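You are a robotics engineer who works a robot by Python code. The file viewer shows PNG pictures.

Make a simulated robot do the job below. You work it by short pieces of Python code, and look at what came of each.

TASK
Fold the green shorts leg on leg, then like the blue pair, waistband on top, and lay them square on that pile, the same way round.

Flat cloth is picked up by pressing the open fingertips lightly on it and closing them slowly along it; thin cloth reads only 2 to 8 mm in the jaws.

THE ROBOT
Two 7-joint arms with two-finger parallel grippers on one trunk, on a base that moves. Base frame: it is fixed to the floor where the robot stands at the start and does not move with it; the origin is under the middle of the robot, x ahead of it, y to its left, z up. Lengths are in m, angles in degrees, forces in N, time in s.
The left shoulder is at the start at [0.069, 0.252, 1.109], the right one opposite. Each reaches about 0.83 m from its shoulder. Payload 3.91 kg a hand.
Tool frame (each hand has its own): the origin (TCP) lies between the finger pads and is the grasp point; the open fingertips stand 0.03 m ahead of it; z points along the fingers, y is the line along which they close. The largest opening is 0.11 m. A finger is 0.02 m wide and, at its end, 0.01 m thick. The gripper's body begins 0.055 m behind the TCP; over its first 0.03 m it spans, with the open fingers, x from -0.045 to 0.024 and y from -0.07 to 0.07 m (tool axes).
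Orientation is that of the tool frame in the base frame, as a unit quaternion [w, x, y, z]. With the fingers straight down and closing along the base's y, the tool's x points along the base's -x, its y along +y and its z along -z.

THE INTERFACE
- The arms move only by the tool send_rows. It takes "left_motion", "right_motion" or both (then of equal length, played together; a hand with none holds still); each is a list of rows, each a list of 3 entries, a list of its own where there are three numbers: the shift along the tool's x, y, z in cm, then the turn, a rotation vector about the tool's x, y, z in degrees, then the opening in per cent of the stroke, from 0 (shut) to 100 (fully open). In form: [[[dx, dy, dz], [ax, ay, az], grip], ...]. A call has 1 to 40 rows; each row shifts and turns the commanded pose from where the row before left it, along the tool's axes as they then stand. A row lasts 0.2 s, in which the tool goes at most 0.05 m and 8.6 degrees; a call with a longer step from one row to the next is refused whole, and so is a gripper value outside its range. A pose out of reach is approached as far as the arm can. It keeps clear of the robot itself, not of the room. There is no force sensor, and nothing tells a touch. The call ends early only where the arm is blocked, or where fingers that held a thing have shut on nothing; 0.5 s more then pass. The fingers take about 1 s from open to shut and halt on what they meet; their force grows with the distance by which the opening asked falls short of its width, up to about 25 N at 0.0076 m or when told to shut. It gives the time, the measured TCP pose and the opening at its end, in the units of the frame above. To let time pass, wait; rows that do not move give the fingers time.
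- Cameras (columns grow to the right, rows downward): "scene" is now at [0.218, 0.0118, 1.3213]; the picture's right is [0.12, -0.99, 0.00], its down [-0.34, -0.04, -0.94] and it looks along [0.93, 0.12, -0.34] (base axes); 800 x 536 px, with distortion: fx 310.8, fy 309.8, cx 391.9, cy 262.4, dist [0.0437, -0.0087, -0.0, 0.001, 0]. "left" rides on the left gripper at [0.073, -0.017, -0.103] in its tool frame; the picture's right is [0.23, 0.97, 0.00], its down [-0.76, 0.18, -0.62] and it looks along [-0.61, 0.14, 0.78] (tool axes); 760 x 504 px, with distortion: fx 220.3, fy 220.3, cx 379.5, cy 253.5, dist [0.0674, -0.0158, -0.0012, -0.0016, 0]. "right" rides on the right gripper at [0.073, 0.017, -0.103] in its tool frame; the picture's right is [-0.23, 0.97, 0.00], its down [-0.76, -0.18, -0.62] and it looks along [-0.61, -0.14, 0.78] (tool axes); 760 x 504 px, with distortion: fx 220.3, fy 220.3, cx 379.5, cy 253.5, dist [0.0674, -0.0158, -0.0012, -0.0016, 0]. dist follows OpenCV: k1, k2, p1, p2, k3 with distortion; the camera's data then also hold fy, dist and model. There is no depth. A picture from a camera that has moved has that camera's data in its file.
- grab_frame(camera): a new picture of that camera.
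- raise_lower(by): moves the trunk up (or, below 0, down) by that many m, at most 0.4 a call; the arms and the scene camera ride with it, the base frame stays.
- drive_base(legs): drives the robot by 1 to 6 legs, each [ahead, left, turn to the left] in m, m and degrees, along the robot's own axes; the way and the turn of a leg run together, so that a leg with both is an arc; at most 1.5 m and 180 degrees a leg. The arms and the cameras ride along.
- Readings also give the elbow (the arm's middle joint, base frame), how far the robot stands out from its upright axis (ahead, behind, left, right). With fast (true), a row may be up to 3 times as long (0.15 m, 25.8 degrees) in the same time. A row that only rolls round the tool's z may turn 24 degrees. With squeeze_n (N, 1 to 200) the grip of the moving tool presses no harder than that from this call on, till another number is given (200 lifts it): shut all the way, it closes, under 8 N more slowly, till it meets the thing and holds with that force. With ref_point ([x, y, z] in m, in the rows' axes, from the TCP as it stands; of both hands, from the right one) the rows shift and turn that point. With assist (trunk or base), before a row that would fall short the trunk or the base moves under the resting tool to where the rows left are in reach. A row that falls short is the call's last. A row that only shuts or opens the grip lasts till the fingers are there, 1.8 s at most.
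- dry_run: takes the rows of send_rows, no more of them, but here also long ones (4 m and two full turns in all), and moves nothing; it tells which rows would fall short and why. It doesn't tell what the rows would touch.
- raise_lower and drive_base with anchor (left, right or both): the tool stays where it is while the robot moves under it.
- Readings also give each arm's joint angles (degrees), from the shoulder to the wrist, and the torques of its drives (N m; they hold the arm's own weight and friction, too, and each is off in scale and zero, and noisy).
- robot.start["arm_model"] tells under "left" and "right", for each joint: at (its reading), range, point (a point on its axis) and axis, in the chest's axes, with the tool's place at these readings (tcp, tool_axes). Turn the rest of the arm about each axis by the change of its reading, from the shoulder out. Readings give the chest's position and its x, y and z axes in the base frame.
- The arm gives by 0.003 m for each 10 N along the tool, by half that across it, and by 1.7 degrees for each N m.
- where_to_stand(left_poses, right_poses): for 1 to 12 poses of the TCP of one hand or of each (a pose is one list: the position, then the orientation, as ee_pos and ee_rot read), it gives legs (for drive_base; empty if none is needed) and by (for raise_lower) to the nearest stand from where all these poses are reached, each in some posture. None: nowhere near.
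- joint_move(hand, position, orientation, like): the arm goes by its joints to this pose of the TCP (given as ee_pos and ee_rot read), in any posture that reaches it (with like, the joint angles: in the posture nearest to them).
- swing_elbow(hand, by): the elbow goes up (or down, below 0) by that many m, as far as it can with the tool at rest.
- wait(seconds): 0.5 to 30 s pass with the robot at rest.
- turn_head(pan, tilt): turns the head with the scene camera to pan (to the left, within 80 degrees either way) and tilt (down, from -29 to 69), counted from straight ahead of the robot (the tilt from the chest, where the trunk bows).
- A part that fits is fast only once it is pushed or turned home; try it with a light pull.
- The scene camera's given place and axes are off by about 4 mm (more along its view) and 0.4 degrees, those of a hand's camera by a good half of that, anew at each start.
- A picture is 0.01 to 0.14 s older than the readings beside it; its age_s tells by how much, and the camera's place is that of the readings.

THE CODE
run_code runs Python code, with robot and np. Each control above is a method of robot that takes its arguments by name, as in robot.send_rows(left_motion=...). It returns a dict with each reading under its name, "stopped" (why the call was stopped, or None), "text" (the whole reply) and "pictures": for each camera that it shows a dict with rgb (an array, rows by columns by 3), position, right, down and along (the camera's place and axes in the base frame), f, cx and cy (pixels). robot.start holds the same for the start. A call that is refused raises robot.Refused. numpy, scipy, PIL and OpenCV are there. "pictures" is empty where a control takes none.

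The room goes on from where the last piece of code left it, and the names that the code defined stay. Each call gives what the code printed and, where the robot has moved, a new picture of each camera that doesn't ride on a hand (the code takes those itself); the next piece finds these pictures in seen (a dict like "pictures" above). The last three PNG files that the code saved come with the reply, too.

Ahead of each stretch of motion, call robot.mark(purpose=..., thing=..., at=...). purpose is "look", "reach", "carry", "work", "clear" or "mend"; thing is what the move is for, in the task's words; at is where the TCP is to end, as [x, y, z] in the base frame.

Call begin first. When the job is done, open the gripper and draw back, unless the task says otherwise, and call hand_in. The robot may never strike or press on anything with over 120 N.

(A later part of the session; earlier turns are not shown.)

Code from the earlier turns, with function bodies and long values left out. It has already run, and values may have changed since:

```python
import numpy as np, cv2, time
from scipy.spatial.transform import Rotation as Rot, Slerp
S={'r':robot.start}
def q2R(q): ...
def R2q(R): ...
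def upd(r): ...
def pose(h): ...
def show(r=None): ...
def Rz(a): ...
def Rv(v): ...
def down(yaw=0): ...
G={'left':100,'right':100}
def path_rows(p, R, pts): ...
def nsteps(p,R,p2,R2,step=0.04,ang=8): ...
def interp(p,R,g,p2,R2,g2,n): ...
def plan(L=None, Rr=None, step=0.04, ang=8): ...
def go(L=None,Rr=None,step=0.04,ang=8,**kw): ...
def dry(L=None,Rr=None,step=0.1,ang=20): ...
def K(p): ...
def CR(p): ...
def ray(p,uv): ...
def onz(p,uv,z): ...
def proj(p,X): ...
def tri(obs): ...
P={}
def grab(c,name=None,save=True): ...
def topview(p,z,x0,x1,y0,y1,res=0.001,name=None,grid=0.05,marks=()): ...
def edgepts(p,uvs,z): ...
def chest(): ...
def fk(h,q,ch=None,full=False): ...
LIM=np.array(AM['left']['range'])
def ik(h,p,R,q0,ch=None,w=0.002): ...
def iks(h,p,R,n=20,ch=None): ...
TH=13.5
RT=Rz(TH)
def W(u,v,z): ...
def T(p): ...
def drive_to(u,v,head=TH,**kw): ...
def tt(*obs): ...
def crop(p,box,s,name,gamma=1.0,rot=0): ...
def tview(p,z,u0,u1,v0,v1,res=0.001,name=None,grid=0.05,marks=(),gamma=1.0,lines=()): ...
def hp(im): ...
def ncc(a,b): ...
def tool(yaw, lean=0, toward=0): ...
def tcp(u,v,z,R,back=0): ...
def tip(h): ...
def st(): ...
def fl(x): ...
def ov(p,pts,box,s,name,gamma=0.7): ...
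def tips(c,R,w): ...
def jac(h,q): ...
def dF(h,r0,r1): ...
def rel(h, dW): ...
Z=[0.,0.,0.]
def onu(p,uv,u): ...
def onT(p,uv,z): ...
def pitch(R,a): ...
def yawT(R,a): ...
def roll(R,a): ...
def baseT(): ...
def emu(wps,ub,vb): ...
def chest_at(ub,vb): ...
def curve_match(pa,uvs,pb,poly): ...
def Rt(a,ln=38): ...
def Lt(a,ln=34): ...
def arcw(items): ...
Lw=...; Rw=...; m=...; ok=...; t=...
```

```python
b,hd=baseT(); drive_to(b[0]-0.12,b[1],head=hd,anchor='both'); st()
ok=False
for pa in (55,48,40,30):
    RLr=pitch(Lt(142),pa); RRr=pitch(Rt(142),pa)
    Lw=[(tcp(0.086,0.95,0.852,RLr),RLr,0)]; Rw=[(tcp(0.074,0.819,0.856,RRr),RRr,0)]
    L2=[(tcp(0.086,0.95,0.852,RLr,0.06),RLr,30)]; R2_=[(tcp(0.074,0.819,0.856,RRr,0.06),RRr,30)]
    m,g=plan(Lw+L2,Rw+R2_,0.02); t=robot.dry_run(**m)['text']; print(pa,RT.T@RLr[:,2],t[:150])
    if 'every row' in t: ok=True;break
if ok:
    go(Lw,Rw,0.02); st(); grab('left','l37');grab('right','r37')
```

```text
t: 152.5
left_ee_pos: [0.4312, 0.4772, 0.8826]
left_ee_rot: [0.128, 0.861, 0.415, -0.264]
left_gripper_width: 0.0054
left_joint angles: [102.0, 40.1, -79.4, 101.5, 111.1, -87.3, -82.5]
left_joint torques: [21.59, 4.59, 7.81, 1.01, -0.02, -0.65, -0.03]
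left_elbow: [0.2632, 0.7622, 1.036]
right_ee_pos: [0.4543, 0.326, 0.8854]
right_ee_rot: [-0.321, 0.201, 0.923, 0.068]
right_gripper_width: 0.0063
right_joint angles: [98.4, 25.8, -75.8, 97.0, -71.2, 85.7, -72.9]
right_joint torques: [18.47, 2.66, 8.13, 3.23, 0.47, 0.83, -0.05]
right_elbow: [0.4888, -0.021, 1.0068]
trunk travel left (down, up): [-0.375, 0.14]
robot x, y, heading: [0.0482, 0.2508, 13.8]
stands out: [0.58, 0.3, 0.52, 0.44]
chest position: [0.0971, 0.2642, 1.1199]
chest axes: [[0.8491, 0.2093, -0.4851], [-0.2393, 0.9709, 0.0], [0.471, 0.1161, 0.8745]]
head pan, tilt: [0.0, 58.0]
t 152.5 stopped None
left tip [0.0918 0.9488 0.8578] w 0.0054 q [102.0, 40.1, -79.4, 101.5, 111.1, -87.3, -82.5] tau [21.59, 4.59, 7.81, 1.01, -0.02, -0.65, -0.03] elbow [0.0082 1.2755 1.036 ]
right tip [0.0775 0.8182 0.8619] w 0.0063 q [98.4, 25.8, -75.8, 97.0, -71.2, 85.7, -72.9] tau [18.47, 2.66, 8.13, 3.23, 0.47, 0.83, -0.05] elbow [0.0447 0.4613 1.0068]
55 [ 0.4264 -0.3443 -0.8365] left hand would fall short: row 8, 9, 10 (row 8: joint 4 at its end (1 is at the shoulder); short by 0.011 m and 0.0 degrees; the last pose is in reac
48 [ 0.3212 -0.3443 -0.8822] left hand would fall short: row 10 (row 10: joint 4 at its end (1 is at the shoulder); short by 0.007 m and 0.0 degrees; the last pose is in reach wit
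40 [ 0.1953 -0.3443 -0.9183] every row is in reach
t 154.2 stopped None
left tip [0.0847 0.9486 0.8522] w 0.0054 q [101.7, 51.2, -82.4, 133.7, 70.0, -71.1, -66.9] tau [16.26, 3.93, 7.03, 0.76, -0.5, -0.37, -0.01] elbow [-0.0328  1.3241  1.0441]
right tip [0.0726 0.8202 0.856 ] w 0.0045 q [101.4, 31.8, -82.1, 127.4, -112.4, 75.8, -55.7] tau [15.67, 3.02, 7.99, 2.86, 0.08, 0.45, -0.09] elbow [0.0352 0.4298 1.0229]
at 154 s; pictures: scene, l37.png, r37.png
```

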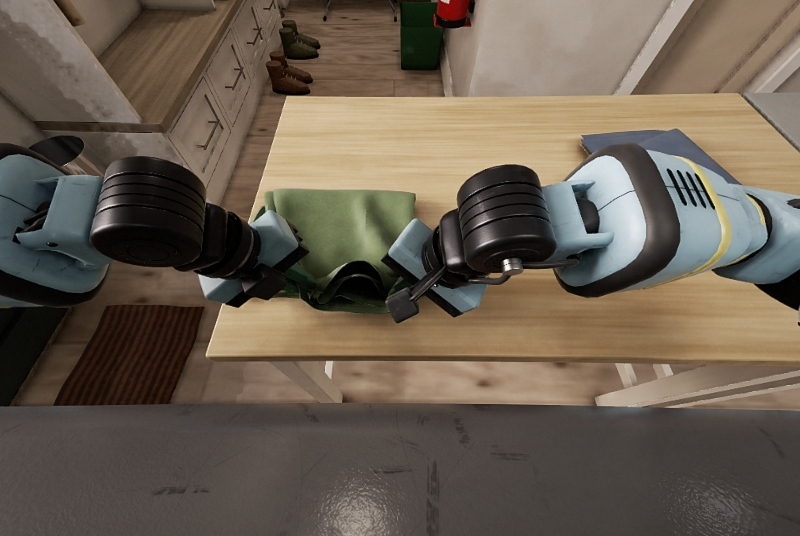

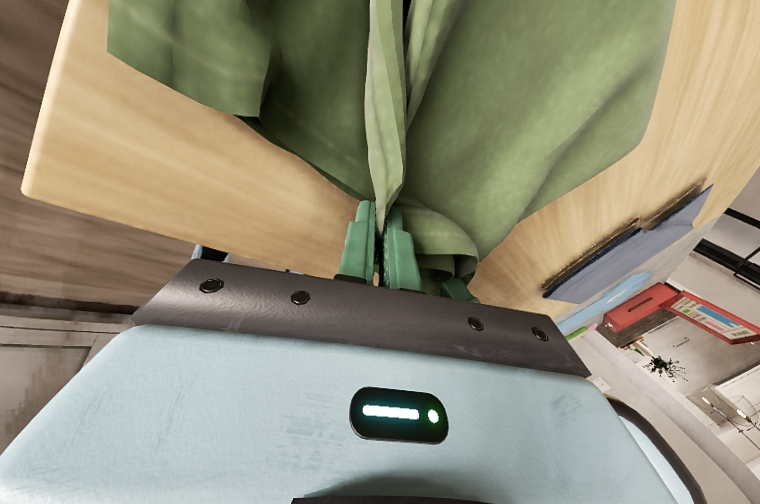

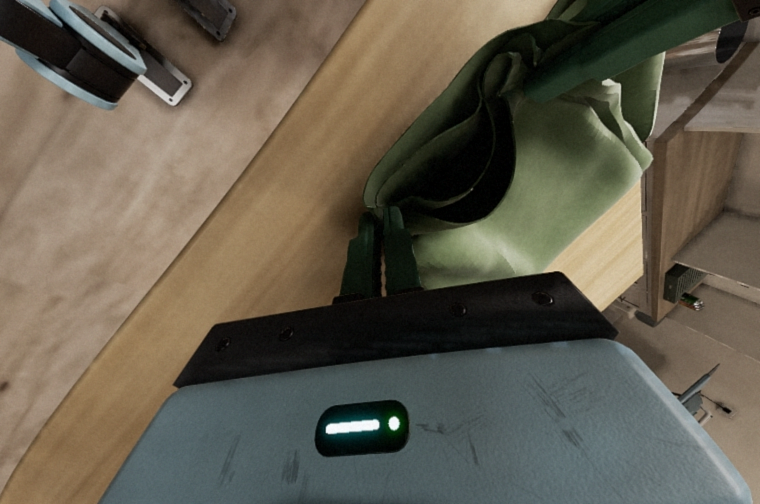

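```python
robot.mark(purpose='clear',thing='green shorts',at=fl(W(0.22,0.62,1.0)))
go([(tcp(0.085,0.95,0.853,RLr),RLr,32)],[(tcp(0.073,0.819,0.857,RRr),RRr,32)])
RLp=tool(-100,30,-80); RRp=tool(-80,30,80)
Lw=[(tcp(0.085,0.95,0.853,RLr,0.055),RLr,40),(tcp(0.22,1.15,0.99,RLp),RLp,60)]
Rw=[(tcp(0.073,0.819,0.857,RRr,0.055),RRr,40),(tcp(0.22,0.66,0.99,RRp),RRp,60)]
m,g=plan(Lw,Rw,0.04); t=robot.dry_run(**m)['text']; print(t)
if 'every row' in t:
    go(Lw,Rw,0.04); st(); grab('scene','s38',False);grab('left','l38');grab('right','r38')
    crop(P['s38'],(200,170,440,340),4.5,'a.png',0.6)
```

```text
every row is in reach
t 157.4 stopped None
left tip [0.2206 1.1499 0.9907] w 0.0663 q [111.9, 62.3, -68.2, 90.3, 110.7, -86.9, -70.7] tau [19.15, 2.0, 8.25, 0.85, 0.22, 0.33, 0.06] elbow [-0.0766  1.3644  1.1   ]
right tip [0.2203 0.6599 0.9908] w 0.0654 q [109.2, 48.5, -64.5, 99.9, -78.8, 82.6, -48.6] tau [18.15, 1.83, 9.15, 1.95, 0.22, -0.44, -0.02] elbow [-0.0103  0.348   1.0831]
at 157 s; pictures: scene, l38.png, r38.png, a.png
```

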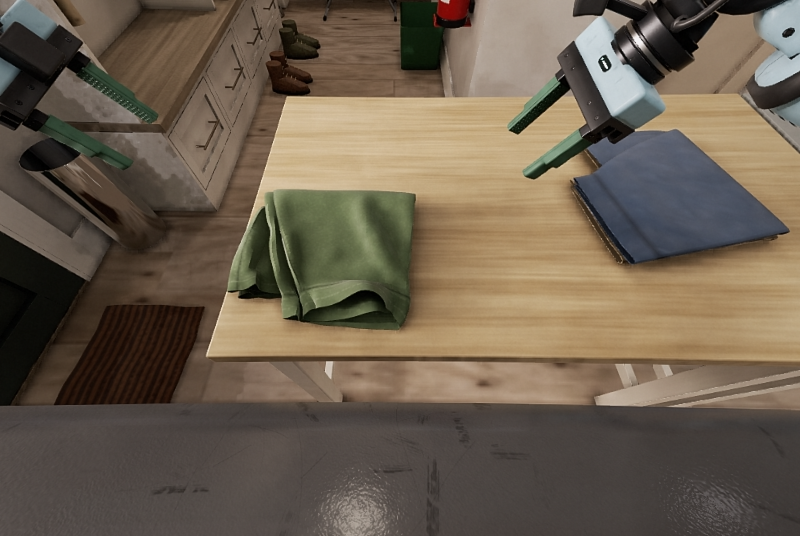

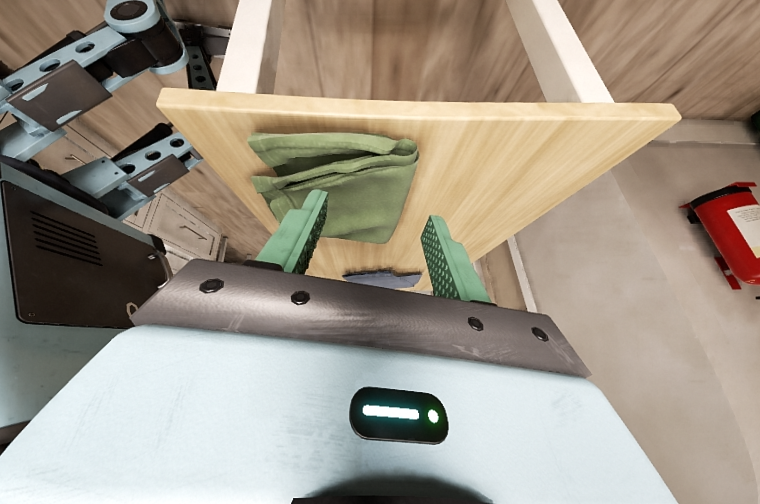

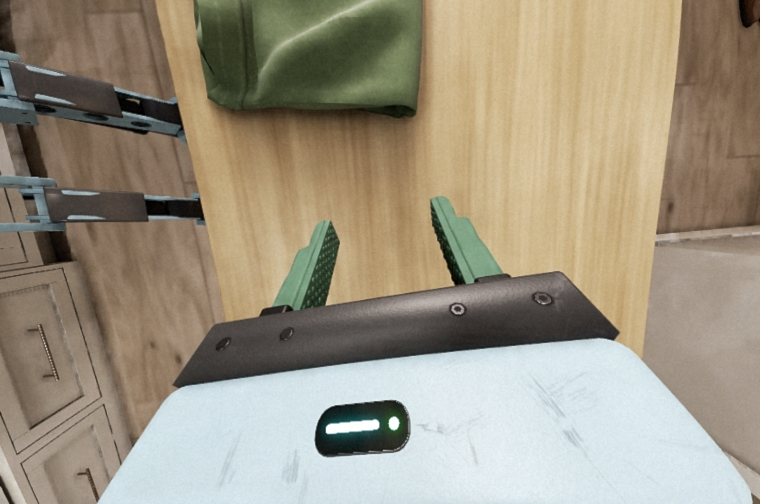

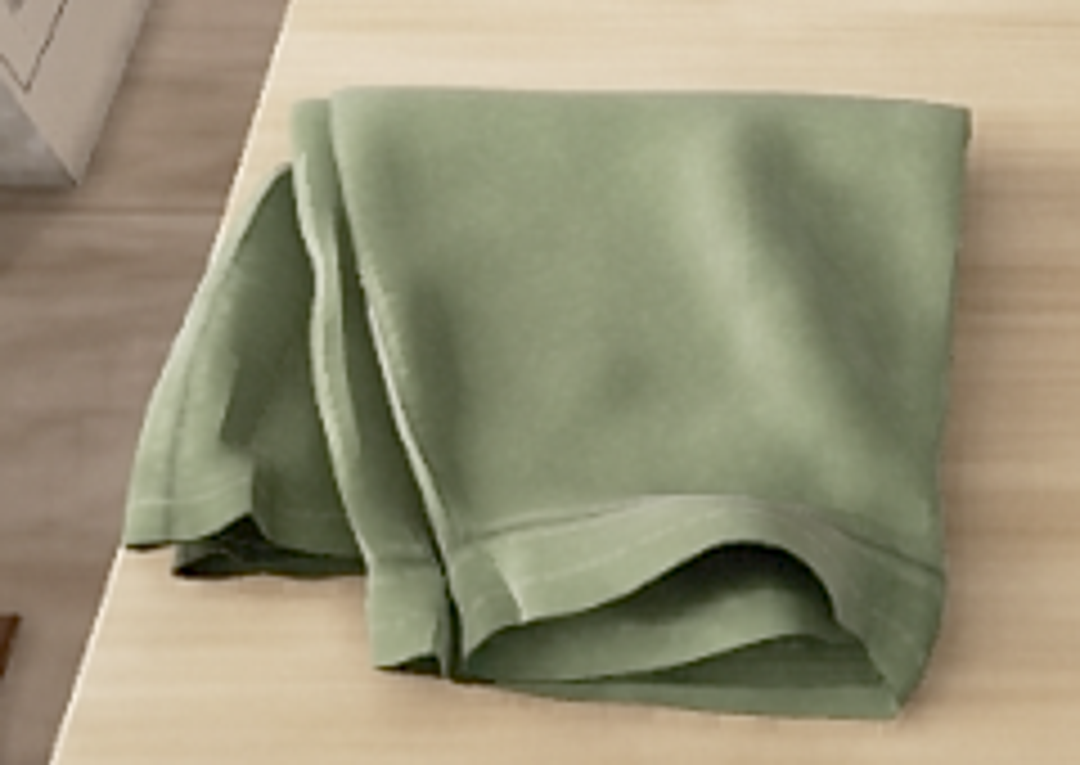

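```python
print('fold R',tt(('s38',(415.5,194)),('r38',(416,115))),tt(('s38',(415.5,194)),('l38',(388,242))))
print('fold L',tt(('s38',(265.5,192)),('l38',(415,143))))
print('waist R',tt(('s38',(400,329)),('r38',(209,97))))
print('waist L',tt(('s38',(283.5,318)),('l38',(252,180))))
print('hem L',tt(('s38',(228,291)),('l38',(254,133))))
tview(P['s38'],0.84,0.0,0.36,0.74,1.12,0.0004,'top.png',gamma=0.7,grid=0.02);
crop(P['l38'],(235,115,435,255),5,'a.png',0.9); crop(P['r38'],(180,0,440,140),4,'b.png',0.6)
```

```text
fold R (array([0.2878, 0.7861, 0.8394]), array([0.004, 0.004])) (array([0.2773, 0.7909, 0.8488]), array([0.0037, 0.0037]))
fold L (array([0.2851, 1.07  , 0.84  ]), array([0.0065, 0.0065]))
waist R (array([0.0335, 0.819 , 0.8201]), array([0.0009, 0.0009]))
waist L (array([0.0473, 0.9925, 0.8299]), array([0.0005, 0.0005]))
hem L (array([0.0891, 1.0815, 0.8373]), array([0.0016, 0.0016]))
at 157 s; pictures: top.png, a.png, b.png
```

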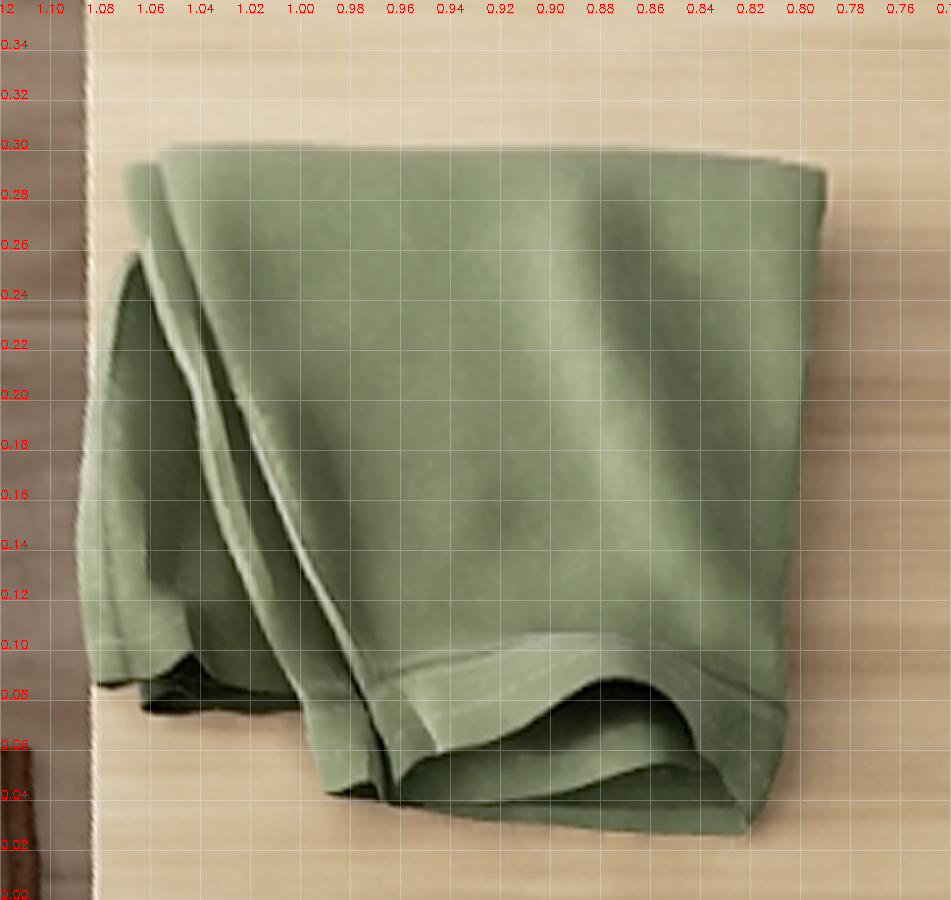

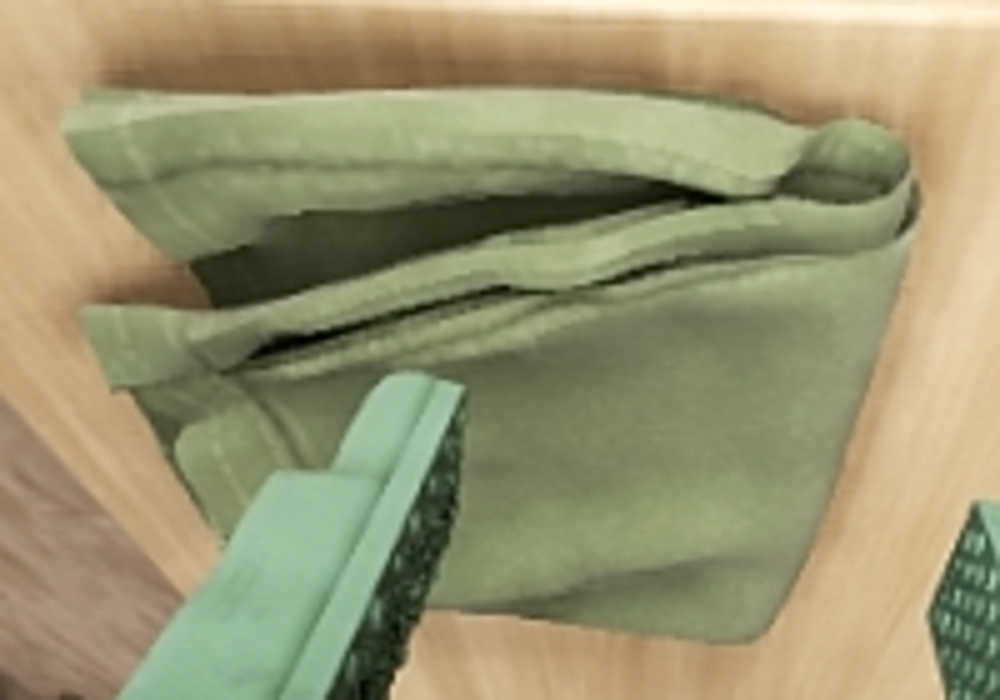

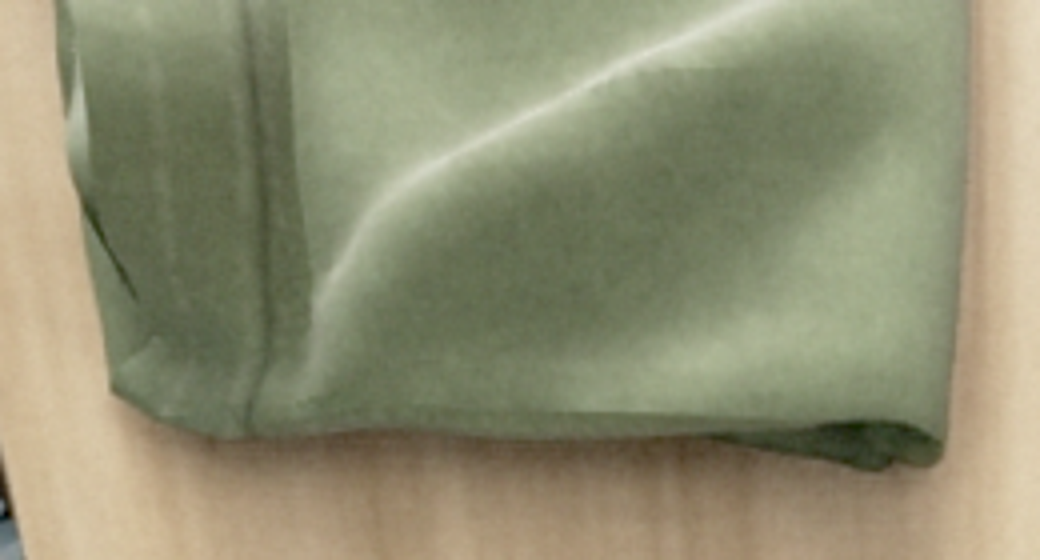

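```python
B0=np.array([0.1354,0.458]); AB=-77.3; dB=np.array([np.cos(np.radians(AB)),np.sin(np.radians(AB))]); eB=np.array([-dB[1],dB[0]])
def Bp(s,e,z): p=B0+s*dB+e*eB; return (p[0],p[1],z)
def Hd(pit,rot=0,ln=20): return yawT(pitch(tool(-90,ln,90),pit),rot)
def chest_at(ub,vb,hd=0):
    b,h0=baseT(); cp,cR=chest(); Rr_=Rz(TH+hd-h0); return W(ub,vb,0)+Rr_@(cp-W(b[0],b[1],0)),Rr_@cR
for ub,vb,hd in [(-0.24,0.30,0),(-0.24,0.30,-15),(-0.22,0.36,-25),(-0.25,0.30,-25),(-0.20,0.42,-35)]:
    print('--',ub,vb,hd); ch=chest_at(ub,vb,hd)
    for h,e_ in(('left',0.232),('right',0.037)):
        q=S['r'][h+'_joint angles']; out=[]
        for s,z,pit in [(0,1.12,0),(0.11,0.97,-15),(0.225,0.865,-30)]:
            R_=Hd(pit,-75); q,e,a=ik(h,tcp(*Bp(s,e_,z),R_),R_,q,ch); out.append((q.round(0).astype(int).tolist(),round(e,3)))
        print(h,out)
```

```text
-- -0.24 0.3 0
left [([138, 33, -81, 85, 86, -103, -115], np.float64(0.0)), ([128, 11, -93, 73, 75, -100, -108], np.float64(0.0)), ([112, -22, -90, 27, 53, -98, -123], np.float64(0.015))]
right [([149, -11, -81, 81, -81, 93, 79], np.float64(0.0)), ([129, 17, -89, 115, -99, 73, 88], np.float64(0.0)), ([113, 45, -95, 122, -106, 49, 71], np.float64(0.0))]
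-- -0.24 0.3 -15
left [([136, 55, -74, 101, 85, -112, -108], np.float64(0.0)), ([124, 35, -87, 94, 73, -109, -99], np.float64(0.0)), ([115, 4, -97, 54, 66, -107, -107], np.float64(0.0))]
right [([163, -22, -90, 72, -64, 76, 65], np.float64(0.01)), ([146, -2, -104, 101, -81, 51, 76], np.float64(0.0)), ([128, 21, -112, 107, -88, 34, 60], np.float64(0.0))]
-- -0.22 0.36 -25
left [([144, 64, -81, 112, 92, -114, -95], np.float64(0.0)), ([129, 42, -94, 103, 80, -109, -86], np.float64(0.0)), ([118, 12, -102, 64, 75, -108, -95], np.float64(0.0))]
right [([168, -22, -90, 76, -58, 73, 59], np.float64(0.002)), ([148, -2, -105, 103, -76, 47, 66], np.float64(0.0)), ([127, 18, -111, 103, -76, 36, 42], np.float64(0.0))]
-- -0.25 0.3 -25
left [([143, 70, -79, 107, 87, -114, -107], np.float64(0.0)), ([127, 51, -91, 103, 76, -109, -95], np.float64(0.0)), ([117, 21, -100, 70, 70, -108, -99], np.float64(0.0))]
right [([166, -22, -90, 76, -61, 63, 59], np.float64(0.039)), ([146, -13, -104, 89, -72, 49, 63], np.float64(0.0)), ([126, 7, -110, 94, -75, 36, 44], np.float64(0.0))]
-- -0.2 0.42 -35
left [([162, 69, -97, 120, 99, -114, -83], np.float64(0.0)), ([141, 47, -108, 109, 89, -104, -75], np.float64(0.0)), ([124, 17, -112, 70, 87, -105, -85], np.float64(0.0))]
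right [([155, -21, -76, 83, -74, 83, 60], np.float64(0.0)), ([131, 0, -90, 104, -87, 63, 58], np.float64(0.0)), ([111, 17, -92, 97, -81, 55, 29], np.float64(0.0))]
at 157 s; pictures: none, as the robot has not moved
```

```python
for ub,vb,hd,lnL,lnR in [(-0.21,0.35,-22,5,10),(-0.20,0.37,-25,8,10),(-0.20,0.36,-20,8,8)]:
    print('--',ub,vb,hd); ch=chest_at(ub,vb,hd)
    for h,e_,ln in(('left',0.232,lnL),('right',0.037,lnR)):
        q=S['r'][h+'_joint angles']; out=[]
        for s,z,pit in [(0,1.12,0),(0.11,0.97,-15),(0.225,0.865,-28)]:
            R_=Hd(pit,-75,ln); q,e,a=ik(h,tcp(*Bp(s,e_,z),R_),R_,q,ch); out.append((q.round(0).astype(int).tolist(),float(round(e,3))))
        print(h,out)
RL=Hd(-7,-1,8); RR=Hd(-7,-1,12)
gL=(0.278,1.018); gR=(0.272,0.826)
Lw=[(tcp(*gL,0.90,RL),RL,58),(tcp(*gL,0.83,RL),RL,58)]; Rw=[(tcp(*gR,0.90,RR),RR,58),(tcp(*gR,0.835,RR),RR,58)]
m,g=plan(Lw,Rw,0.04); t=robot.dry_run(**m)['text']; print(t)
```

```text
-- -0.21 0.35 -22
left [([146, 59, -85, 99, 104, -114, -100], 0.0), ([131, 39, -95, 91, 94, -107, -92], 0.0), ([119, 7, -103, 50, 88, -107, -102], 0.0)]
right [([166, -22, -90, 71, -52, 79, 56], 0.009), ([145, -2, -103, 98, -65, 56, 58], 0.0), ([127, 18, -109, 100, -68, 47, 37], 0.0)]
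-- -0.2 0.37 -25
left [([148, 62, -85, 106, 104, -114, -94], 0.0), ([132, 41, -96, 97, 93, -107, -87], 0.0), ([120, 11, -104, 58, 88, -107, -96], 0.0)]
right [([167, -22, -90, 73, -50, 79, 54], 0.005), ([147, -2, -104, 99, -62, 54, 55], 0.0), ([128, 17, -110, 100, -65, 47, 33], 0.0)]
-- -0.2 0.36 -20
left [([142, 56, -81, 102, 102, -114, -97], 0.0), ([129, 35, -92, 92, 91, -108, -90], 0.0), ([118, 3, -101, 50, 84, -107, -101], 0.0)]
right [([160, -22, -85, 70, -57, 88, 60], 0.0), ([140, 2, -98, 101, -70, 63, 62], 0.0), ([122, 23, -103, 103, -73, 53, 40], 0.0)]
every row is in reach
at 157 s; pictures: scene
```

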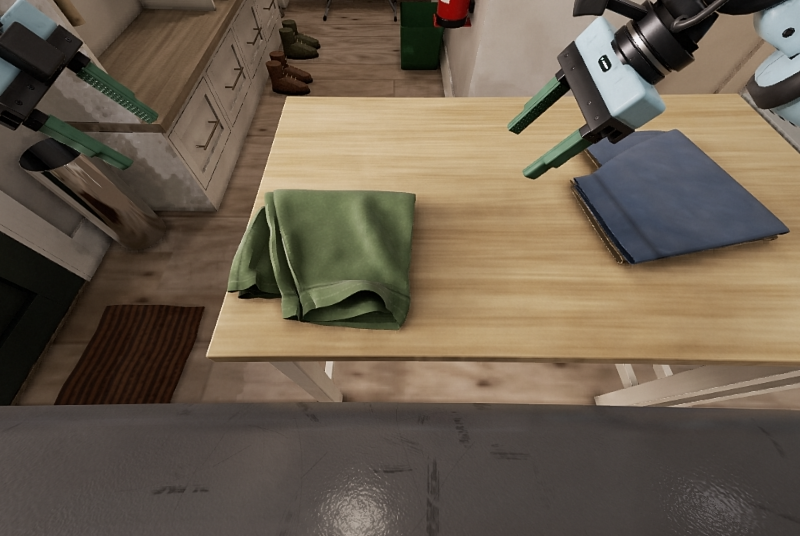

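```python
lnL,lnR=3,8
RL=Hd(-7,-1,lnL); RR=Hd(-7,-1,lnR)
Lw=[(tcp(*gL,0.90,RL),RL,58),(tcp(*gL,0.825,RL),RL,58)]; Rw=[(tcp(*gR,0.90,RR),RR,58),(tcp(*gR,0.83,RR),RR,58)]
m,g=plan(Lw,Rw,0.04); t=robot.dry_run(**m)['text']; print(t)
if 'every row' in t:
    robot.mark(purpose='reach',thing='folded green shorts',at=fl(Rw[-1][0]))
    go(Lw[:1],Rw[:1],0.04); st(); grab('left','l39',False);grab('right','r39',False)
    ov(P['l39'],tips(W(*gL,0.83),RL,0.064),(230,60,530,280),3.5,'a.png',1.0)
    ov(P['r39'],tips(W(*gR,0.83),RR,0.064),(230,60,530,280),3.5,'b.png')
```

```text
every row is in reach
t 159.6 stopped None
left tip [0.279  1.0184 0.8995] w 0.0633 q [117.7, 24.2, -86.9, 67.8, 90.2, -99.4, -47.7] tau [27.35, 0.54, 7.39, 0.02, -0.09, -0.04, 0.07] elbow [0.0602 1.1929 1.1079]
right tip [0.2719 0.826  0.8987] w 0.0654 q [114.9, 5.8, -81.5, 57.0, -87.3, 92.8, -36.7] tau [22.43, 1.29, 7.89, 2.34, 0.24, -0.17, -0.08] elbow [0.0827 0.5756 1.0939]
at 160 s; pictures: scene, a.png, b.png
```

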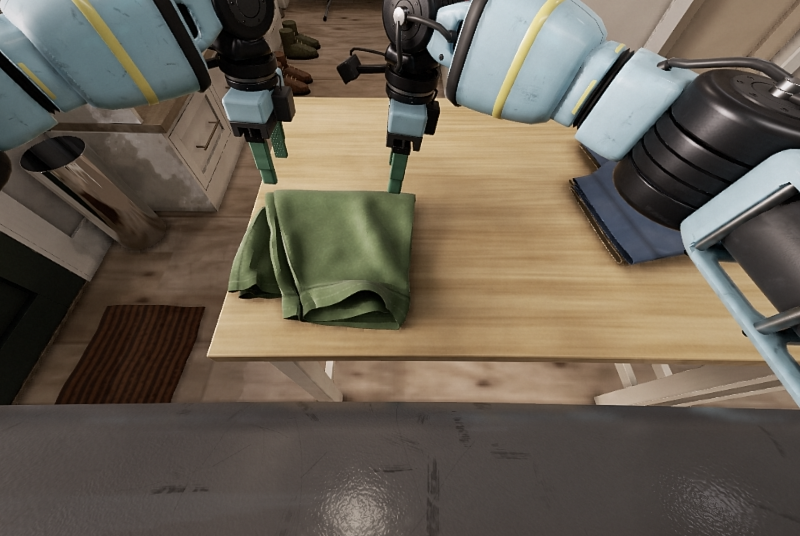

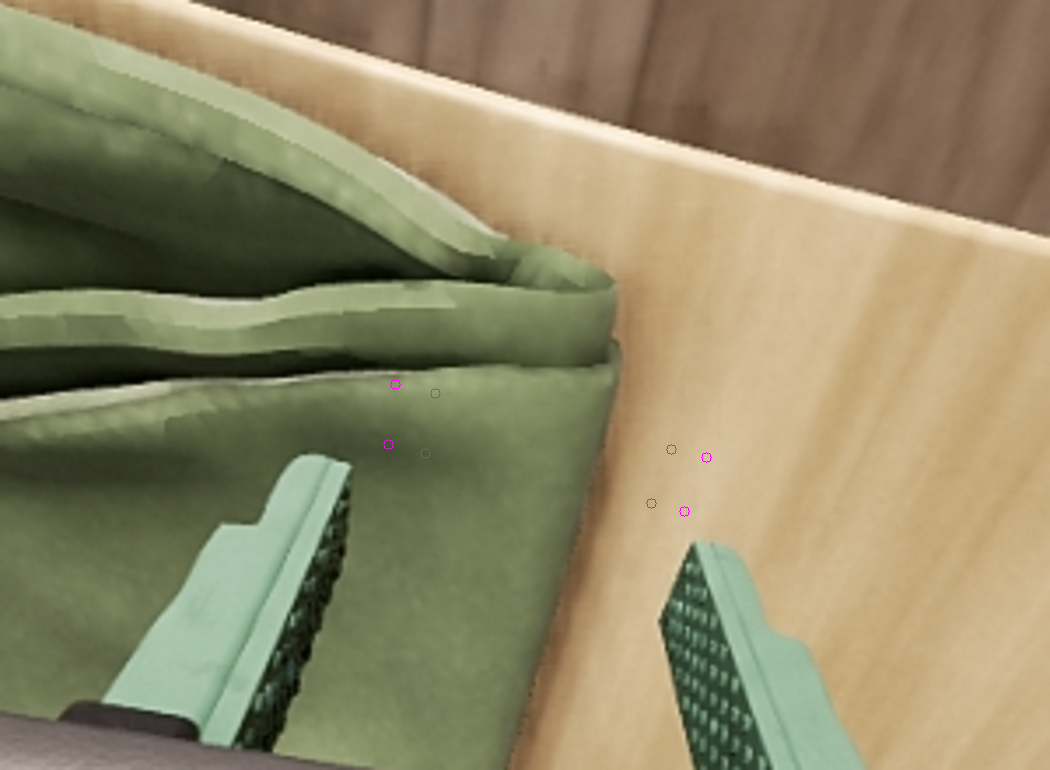

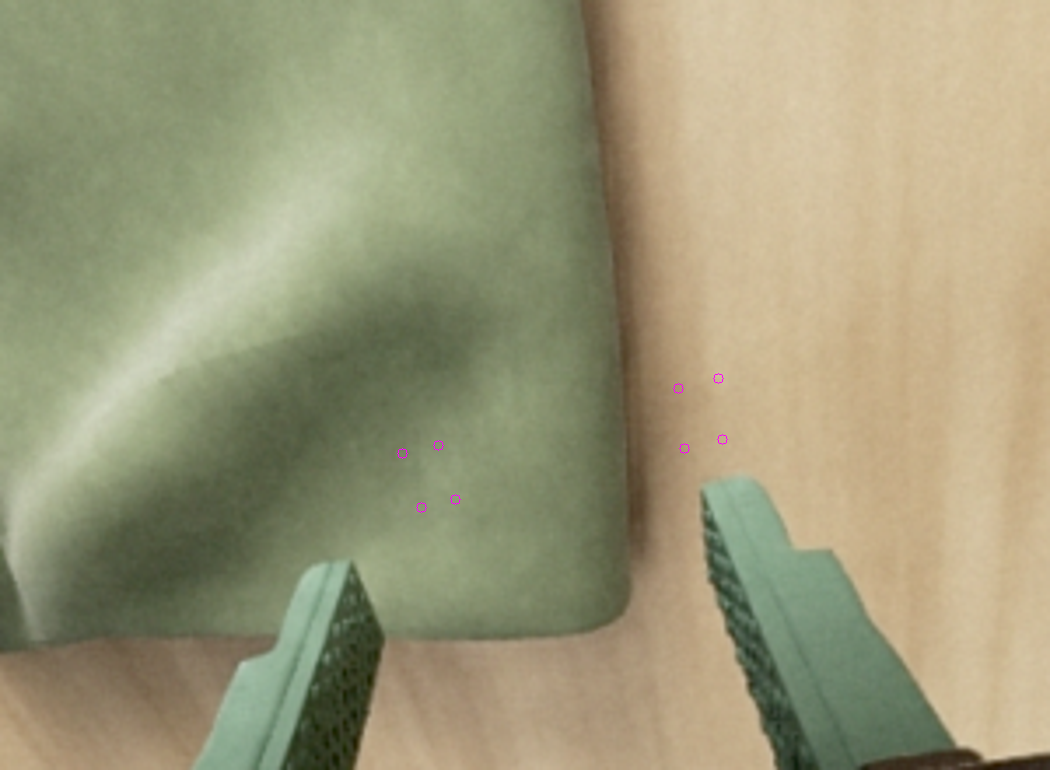

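```python
gL=(0.274,1.012); gR=(0.269,0.826)
r0=go([(tcp(*gL,0.845,RL),RL,58)],[(tcp(*gR,0.849,RR),RR,58)],0.025)
r1=go([(tcp(*gL,0.826,RL),RL,58)],[(tcp(*gR,0.832,RR),RR,58)],step=0.008); st()
for h in('left','right'): print(h,dF(h,r0,r1))
grab('left','l40');grab('right','r40')
```

```text
t 161.7 stopped None
left tip [0.2735 1.0121 0.8264] w 0.0633 q [110.6, 23.9, -87.8, 68.1, 86.0, -93.2, -47.4] tau [27.6, 1.34, 7.36, 1.3, -0.01, 0.05, 0.16] elbow [0.0588 1.191  1.0679]
right tip [0.2685 0.8256 0.8313] w 0.0654 q [109.2, 5.8, -84.0, 56.8, -90.4, 87.2, -37.8] tau [22.43, 0.65, 7.69, 2.01, 0.29, -0.04, -0.13] elbow [0.0785 0.5758 1.059 ]
left [ 0.6042 -0.486  -0.4586]
right [-1.6022 -0.8398  0.8011]
at 162 s; pictures: scene, l40.png, r40.png
```

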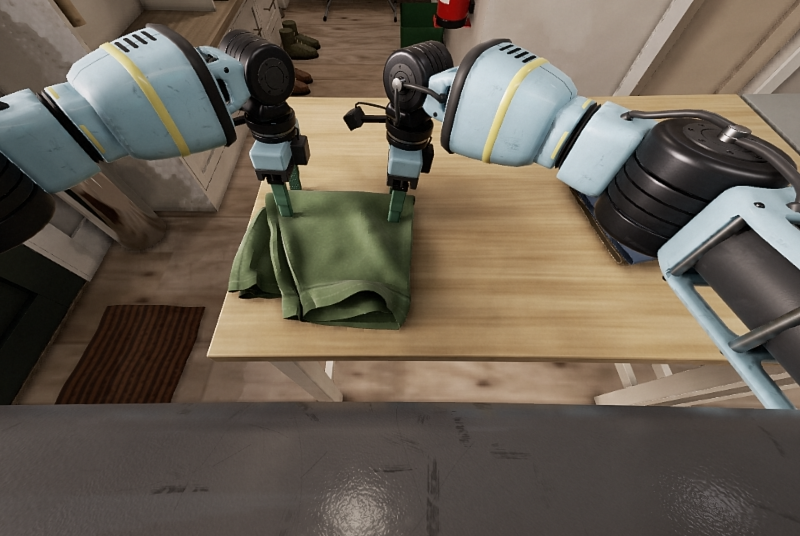

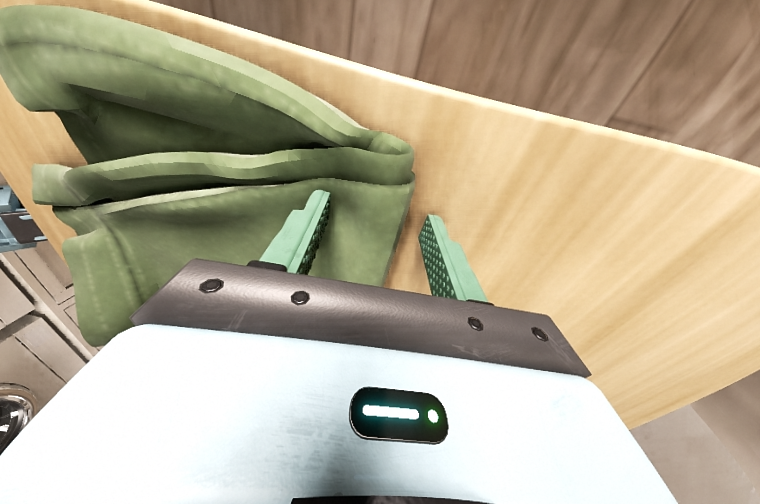

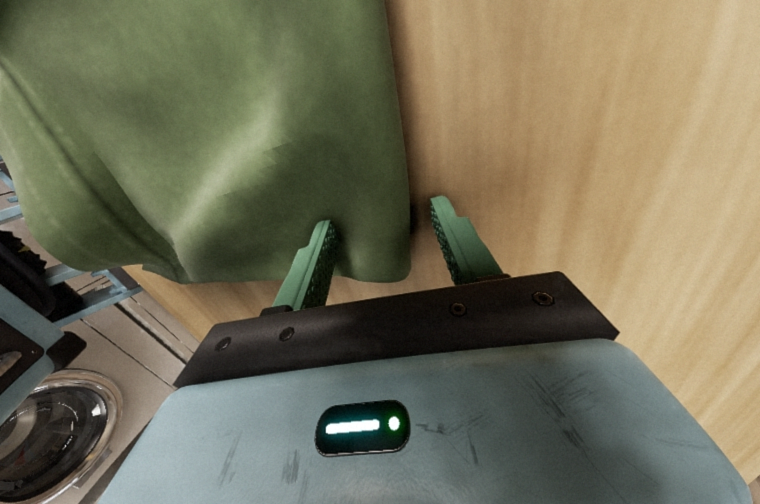

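```python
gl=[50,42,34,27,20,13,0]
L=[[rel('left',[0,0,-0.003]),Z,58]]+[[rel('left',[-0.021/7,0,0]),Z,g] for g in gl]+[[Z,Z,0]]
Rr=[[rel('right',[0,0,-0.003]),Z,58]]+[[rel('right',[-0.021/7,0,0]),Z,g] for g in gl]+[[Z,Z,0]]
r2=upd(robot.send_rows(left_motion=L,right_motion=Rr)); G.update(left=0,right=0); st()
for h in('left','right'): print(h,dF(h,r0,r2))
grab('left','l41');grab('right','r41')
```

```text
t 163.8 stopped None
left tip [0.2527 1.0113 0.8265] w 0.0141 q [111.3, 27.0, -89.2, 75.3, 87.2, -92.4, -43.1] tau [20.47, 1.26, 4.47, 1.11, 0.06, -0.32, 0.16] elbow [0.0524 1.2079 1.07  ]
right tip [0.2488 0.8265 0.8324] w 0.0108 q [108.8, 9.2, -84.0, 65.4, -90.8, 86.4, -32.7] tau [17.15, 0.75, 6.16, 2.11, 0.41, 0.25, -0.1] elbow [0.0779 0.5563 1.055 ]
left [ 2.6581 -0.3766 11.4479]
right [ 0.5296 -1.0596  8.8746]
at 164 s; pictures: scene, l41.png, r41.png
```

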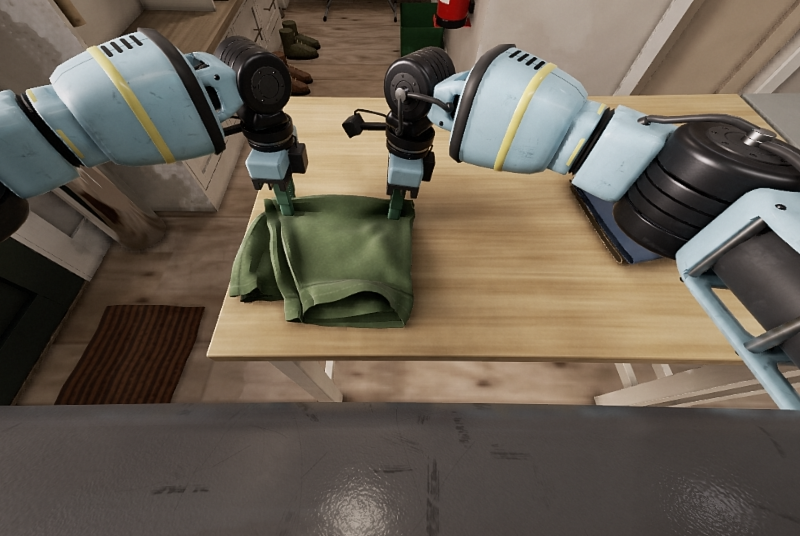

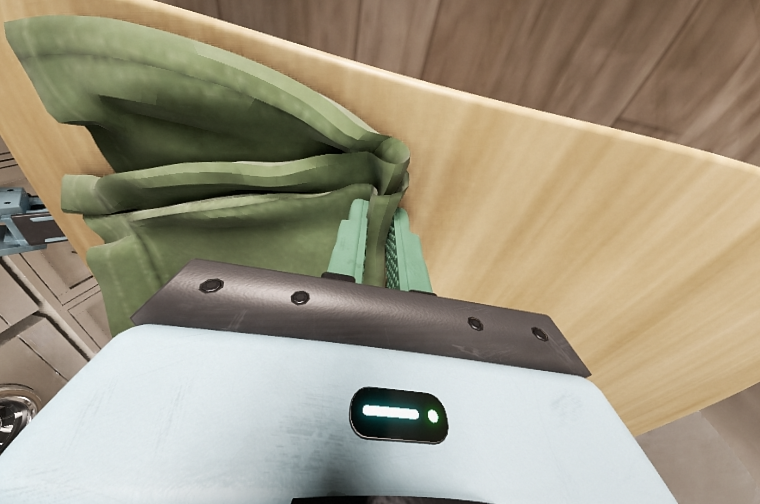

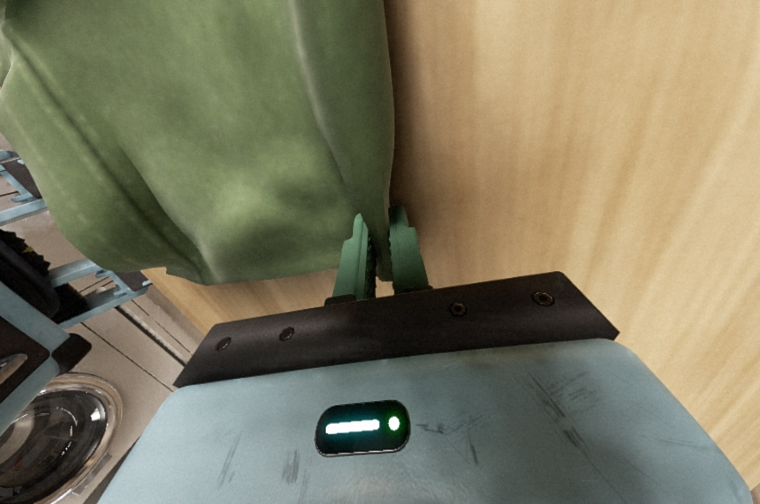

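```python
RL1=Hd(-7,-1,lnL); RR1=Hd(-7,-1,lnR)
RL2=Hd(-4,-1,lnL); RR2=Hd(-4,-1,lnR)
Lw=[(tcp(0.235,1.005,0.92,RL1),RL1,0),(tcp(0.16,0.985,1.04,RL2),RL2,0),(tcp(0.15,0.975,1.10,RL2),RL2,0)]
Rw=[(tcp(0.231,0.820,0.926,RR1),RR1,0),(tcp(0.156,0.80,1.046,RR2),RR2,0),(tcp(0.146,0.79,1.106,RR2),RR2,0)]
m,g=plan(Lw,Rw,0.025); t=robot.dry_run(**m)['text']; print(t)
if 'every row' in t:
    robot.mark(purpose='carry',thing='folded green shorts',at=fl(W(*Bp(0.225,0.037,0.895))))
    go(Lw,Rw,0.025); st(); grab('left','l42');grab('right','r42')
```

```text
every row is in reach
t 166.8 stopped None
left tip [0.1511 0.9745 1.0967] w 0.0078 q [146.3, 29.5, -92.0, 92.9, 117.3, -105.2, -25.5] tau [21.79, 1.18, 7.89, -3.48, -0.06, -0.13, 0.16] elbow [0.0155 1.221  1.2501]
right tip [0.1459 0.7906 1.1023] w 0.0084 q [136.4, 20.3, -77.1, 89.3, -66.6, 102.1, -13.2] tau [18.78, 1.87, 9.31, -0.75, 0.24, -0.11, -0.03] elbow [0.0552 0.4918 1.214 ]
at 167 s; pictures: scene, l42.png, r42.png
```

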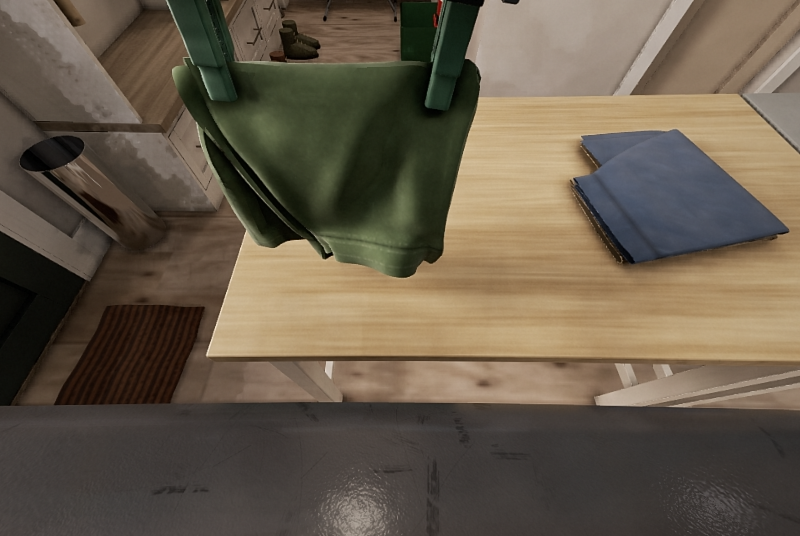

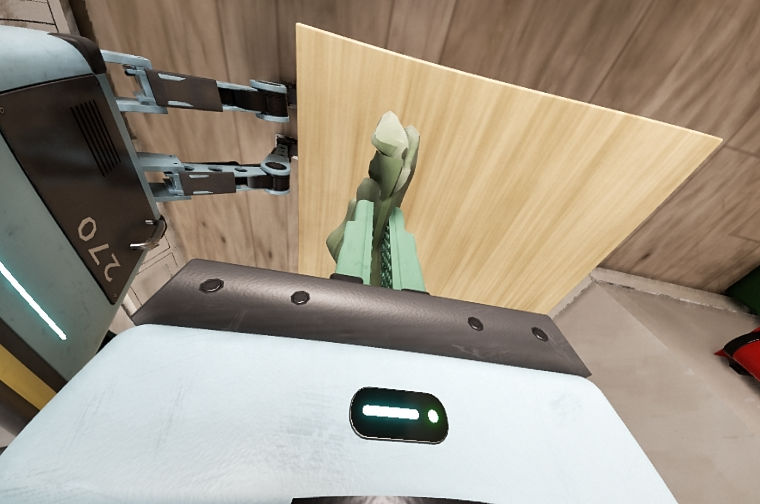

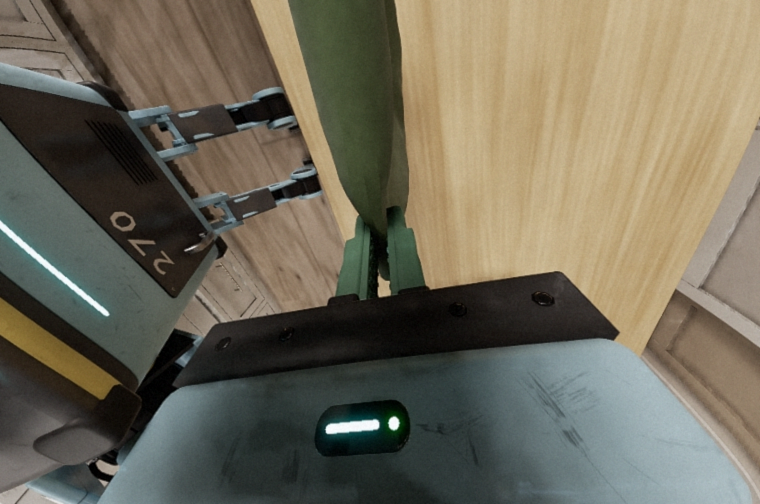

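```python
P['s42']=seen['scene']
for u in(0.12,0.14): print([onu(P['s42'],uv,u) for uv in [(403,277),(328,256),(436,262),(262,246),(478,66),(172,70)]])
res=[]
for ub in(-0.26,-0.22,-0.18):
  for vb in(0.34,0.40,0.46):
    for hd in(-12,-22,-32):
      if np.hypot(ub-0.04,vb-0.07)<0.35: continue
      ch=chest_at(ub,vb,hd); mm=999; qs=[]
      for h,e_,ln in(('left',0.225,lnL),('right',0.037,lnR)):
        q=S['r'][h+'_joint angles']
        for s,z,pit in [(0,1.09,-4),(0.225,0.87,-25)]:
            R_=Hd(pit,-76,ln); q,e,a=ik(h,tcp(*Bp(s,e_,z),R_),R_,q,ch,w=0.01)
            mg=min(np.min(np.minimum(q-LIM[:,0],LIM[:,1]-q)),q[3]-35)-e*2000; mm=min(mm,mg); qs.append(q.round(0).astype(int).tolist())
      res.append((round(float(mm),1),ub,vb,hd,qs))
res.sort(key=lambda x:-x[0])
for r_ in res[:6]: print(r_)
```

```text
[array([0.12  , 0.8142, 0.826 ]), array([0.12  , 0.9253, 0.8875]), array([0.12  , 0.7663, 0.8724]), array([0.12 , 1.012, 0.912]), array([0.12  , 0.7687, 1.1457]), array([0.12  , 0.9966, 1.1408])]
[array([0.14  , 0.8129, 0.7904]), array([0.14  , 0.9329, 0.8569]), array([0.14  , 0.761 , 0.8406]), array([0.14  , 1.0266, 0.8834]), array([0.14  , 0.7637, 1.1359]), array([0.14  , 1.0099, 1.1307])]
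(3.6, -0.18, 0.4, -22, [[144, 54, -88, 105, 108, -111, -90], [121, 2, -103, 51, 94, -105, -98], [153, -14, -83, 87, -63, 83, 67], [121, 28, -99, 108, -78, 59, 41]])
(2.0, -0.18, 0.46, -32, [[146, 59, -88, 110, 110, -113, -80], [121, 9, -103, 52, 95, -106, -92], [151, -13, -81, 88, -63, 84, 58], [117, 21, -95, 96, -73, 66, 26]])
(0.6, -0.18, 0.4, -32, [[154, 69, -95, 114, 111, -114, -86], [124, 21, -107, 70, 98, -103, -87], [165, -22, -89, 79, -49, 75, 53], [130, 11, -110, 97, -62, 51, 28]])
(-0.5, -0.22, 0.46, -32, [[146, 58, -90, 102, 106, -113, -88], [119, 3, -104, 35, 93, -106, -105], [149, -17, -82, 78, -66, 86, 52], [116, 15, -93, 85, -72, 69, 21]])
(-5.1, -0.22, 0.4, -22, [[144, 51, -91, 97, 105, -111, -97], [119, -5, -105, 30, 92, -105, -111], [150, -16, -83, 78, -66, 86, 61], [118, 24, -96, 98, -76, 62, 36]])
(-17.6, -0.22, 0.34, -12, [[143, 44, -91, 89, 104, -109, -108], [118, -16, -107, 18, 89, -104, -123], [150, -16, -85, 76, -66, 86, 69], [120, 29, -99, 108, -81, 57, 51]])
at 167 s; pictures: none, as the robot has not moved
```

```python
def rmap(w,ub,vb,hd):
    b,h0=baseT(); Rr_=Rz(h0-(TH+hd)); return (W(b[0],b[1],0)+Rr_@(np.array(w[0])-W(ub,vb,0)),Rr_@w[1])+tuple(w[2:])
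eL,eR=0.222,0.038
def lay(s,z,pit,lL=None,lR=None,g=0,de=0.0,back=0):
    RL_=Hd(pit,-76,lnL if lL is None else lL); RR_=Hd(pit,-76,lnR if lR is None else lR)
    return (tcp(*Bp(s-0.002,eL+de,z),RL_,back),RL_,g),(tcp(*Bp(s+0.001,eR+de,z+0.006),RR_,back),RR_,g)
BT=(-0.185,0.41,-23)
seq=[lay(-0.02,1.115,-4,-3,2),lay(0.0,1.085,-6,-2,3),lay(0.06,1.03,-12,0,5),lay(0.15,0.95,-18),lay(0.222,0.872,-25)]
Lw=[rmap(a,*BT) for a,b in seq]; Rw=[rmap(b,*BT) for a,b in seq]
# turn about the middle on the way
pl,Rl=pose('left');pr,Rr0=pose('right')
def midway(f):
    c=(pl+pr)/2; c1=(Lw[0][0]+Rw[0][0])/2; v0=(pl-pr)/2; v1=(Lw[0][0]-Rw[0][0])/2
    ang=np.degrees(np.arctan2(v1[1],v1[0])-np.arctan2(v0[1],v0[0])); v=Rz(ang*f)@v0*(1+f*(np.linalg.norm(v1)/np.linalg.norm(v0)-1)); cc=c+(c1-c)*f
    sl=lambda A,B:Slerp([0,1],Rot.from_matrix([A,B]))(f).as_matrix()
    return (cc+v,sl(Rl,Lw[0][1]),0),(cc-v,sl(Rr0,Rw[0][1]),0)
mids=[midway(f) for f in(0.2,0.4,0.6,0.8)]
La=[a for a,b in mids]+Lw[:1]; Ra=[b for a,b in mids]+Rw[:1]
m,g=plan(La+Lw[1:],Ra+Rw[1:],0.03); t=robot.dry_run(**m)['text']; print(len(m['left_motion']),t)
print([T(a[0]).round(3) for a in La],[T(a[0]).round(3) for a in Ra])
```

```text
27 right hand would fall short: row 8, 9, 10, 11, 12, 13 (row 8: the arm would meet the robot's body; short by 0.01 m and 2.0 degrees; another posture of the arm reaches the last pose; with assist the robot looks for a place from which the rows are in reach)
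[array([0.15 , 1.013, 1.13 ]), array([0.145, 1.05 , 1.134]), array([0.14 , 1.085, 1.138]), array([0.133, 1.117, 1.141]), array([0.124, 1.147, 1.145])] [array([0.111, 0.831, 1.136]), array([0.075, 0.878, 1.139]), array([0.04 , 0.928, 1.143]), array([0.006, 0.98 , 1.147]), array([-0.025,  1.035,  1.151])]
at 170 s; pictures: scene
```

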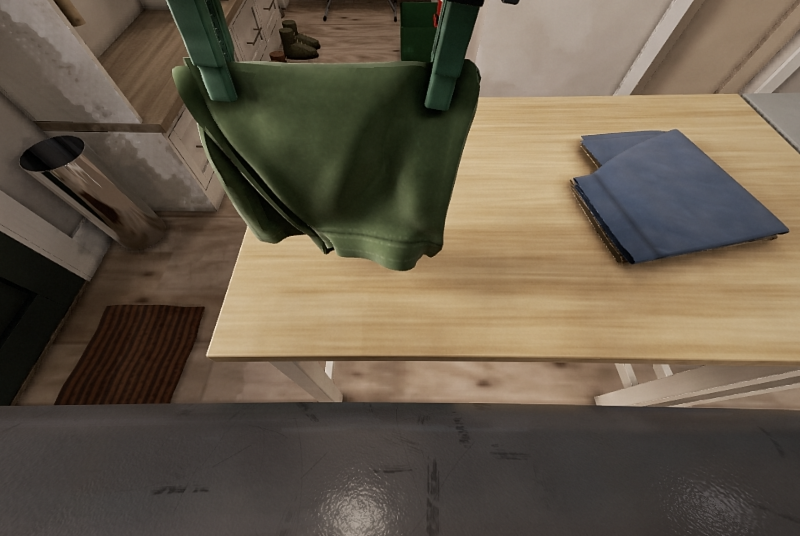

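```python
def build(BT,seq):
    Lw=[rmap(a,*BT) for a,b in seq]; Rw=[rmap(b,*BT) for a,b in seq]
    pl,Rl=pose('left');pr,Rr0=pose('right'); La=[];Ra=[]
    for f in(0.2,0.4,0.6,0.8):
        c=(pl+pr)/2; c1=(Lw[0][0]+Rw[0][0])/2; v0=(pl-pr)/2; v1=(Lw[0][0]-Rw[0][0])/2
        ang=np.degrees(np.arctan2(v1[1],v1[0])-np.arctan2(v0[1],v0[0])); v=Rz(ang*f)@v0*(1+f*(np.linalg.norm(v1)/np.linalg.norm(v0)-1)); cc=c+(c1-c)*f
        sl=lambda A,B:Slerp([0,1],Rot.from_matrix([A,B]))(f).as_matrix()
        La.append((cc+v,sl(Rl,Lw[0][1]),0));Ra.append((cc-v,sl(Rr0,Rw[0][1]),0))
    return La+Lw,Ra+Rw
seq=[lay(-0.015,1.105,-4,-3,-2),lay(0.0,1.085,-6,-2,0),lay(0.06,1.03,-10,0,3),lay(0.15,0.95,-15),lay(0.222,0.872,-20,6,8)]
for BT in [(-0.21,0.42,-23),(-0.19,0.47,-25),(-0.19,0.52,-35),(-0.20,0.44,-18),(-0.17,0.56,-40),(-0.17,0.62,-50),(-0.21,0.50,-35),(-0.15,0.54,-32)]:
    Lw,Rw=build(BT,seq); m,g=plan(Lw,Rw,0.04); t=robot.dry_run(**m)['text']
    import re
    print(BT,len(m['left_motion']),[x[:130] for x in t.split('\n')])
```

```text
(-0.21, 0.42, -23) 21 ["right hand would fall short: row 9, 10 (row 9: the arm would meet the robot's body; short by 0.03 m and 5.0 degrees; another postu"]
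(-0.19, 0.47, -25) 21 ["right hand would fall short: row 9, 10 (row 9: the arm would meet the robot's body; short by 0.009 m and 2.0 degrees; another post"]
(-0.19, 0.52, -35) 21 ["right hand would fall short: row 9, 10 (row 9: the arm would meet the robot's body; short by 0.026 m and 4.0 degrees; another post"]
(-0.2, 0.44, -18) 21 ["right hand would fall short: row 10 (row 10: the arm would meet the robot's body; short by 0.025 m and 6.0 degrees; another postur"]
(-0.17, 0.56, -40) 21 ["right hand would fall short: row 9, 10 (row 9: the arm would meet the robot's body; short by 0.017 m and 2.0 degrees; another post"]
(-0.17, 0.62, -50) 21 ["right hand would fall short: row 9, 10 (row 9: the arm would meet the robot's body; short by 0.013 m and 1.0 degrees; another post"]
(-0.21, 0.5, -35) 21 ["right hand would fall short: row 8, 9, 10 (row 8: the arm would meet the robot's body; short by 0.006 m and 1.0 degrees; another p"]
(-0.15, 0.54, -32) 21 ["right hand would fall short: row 8, 9, 10 (row 8: the arm would meet the robot's body; short by 0.009 m and 2.0 degrees; another p"]
at 171 s; pictures: scene
```

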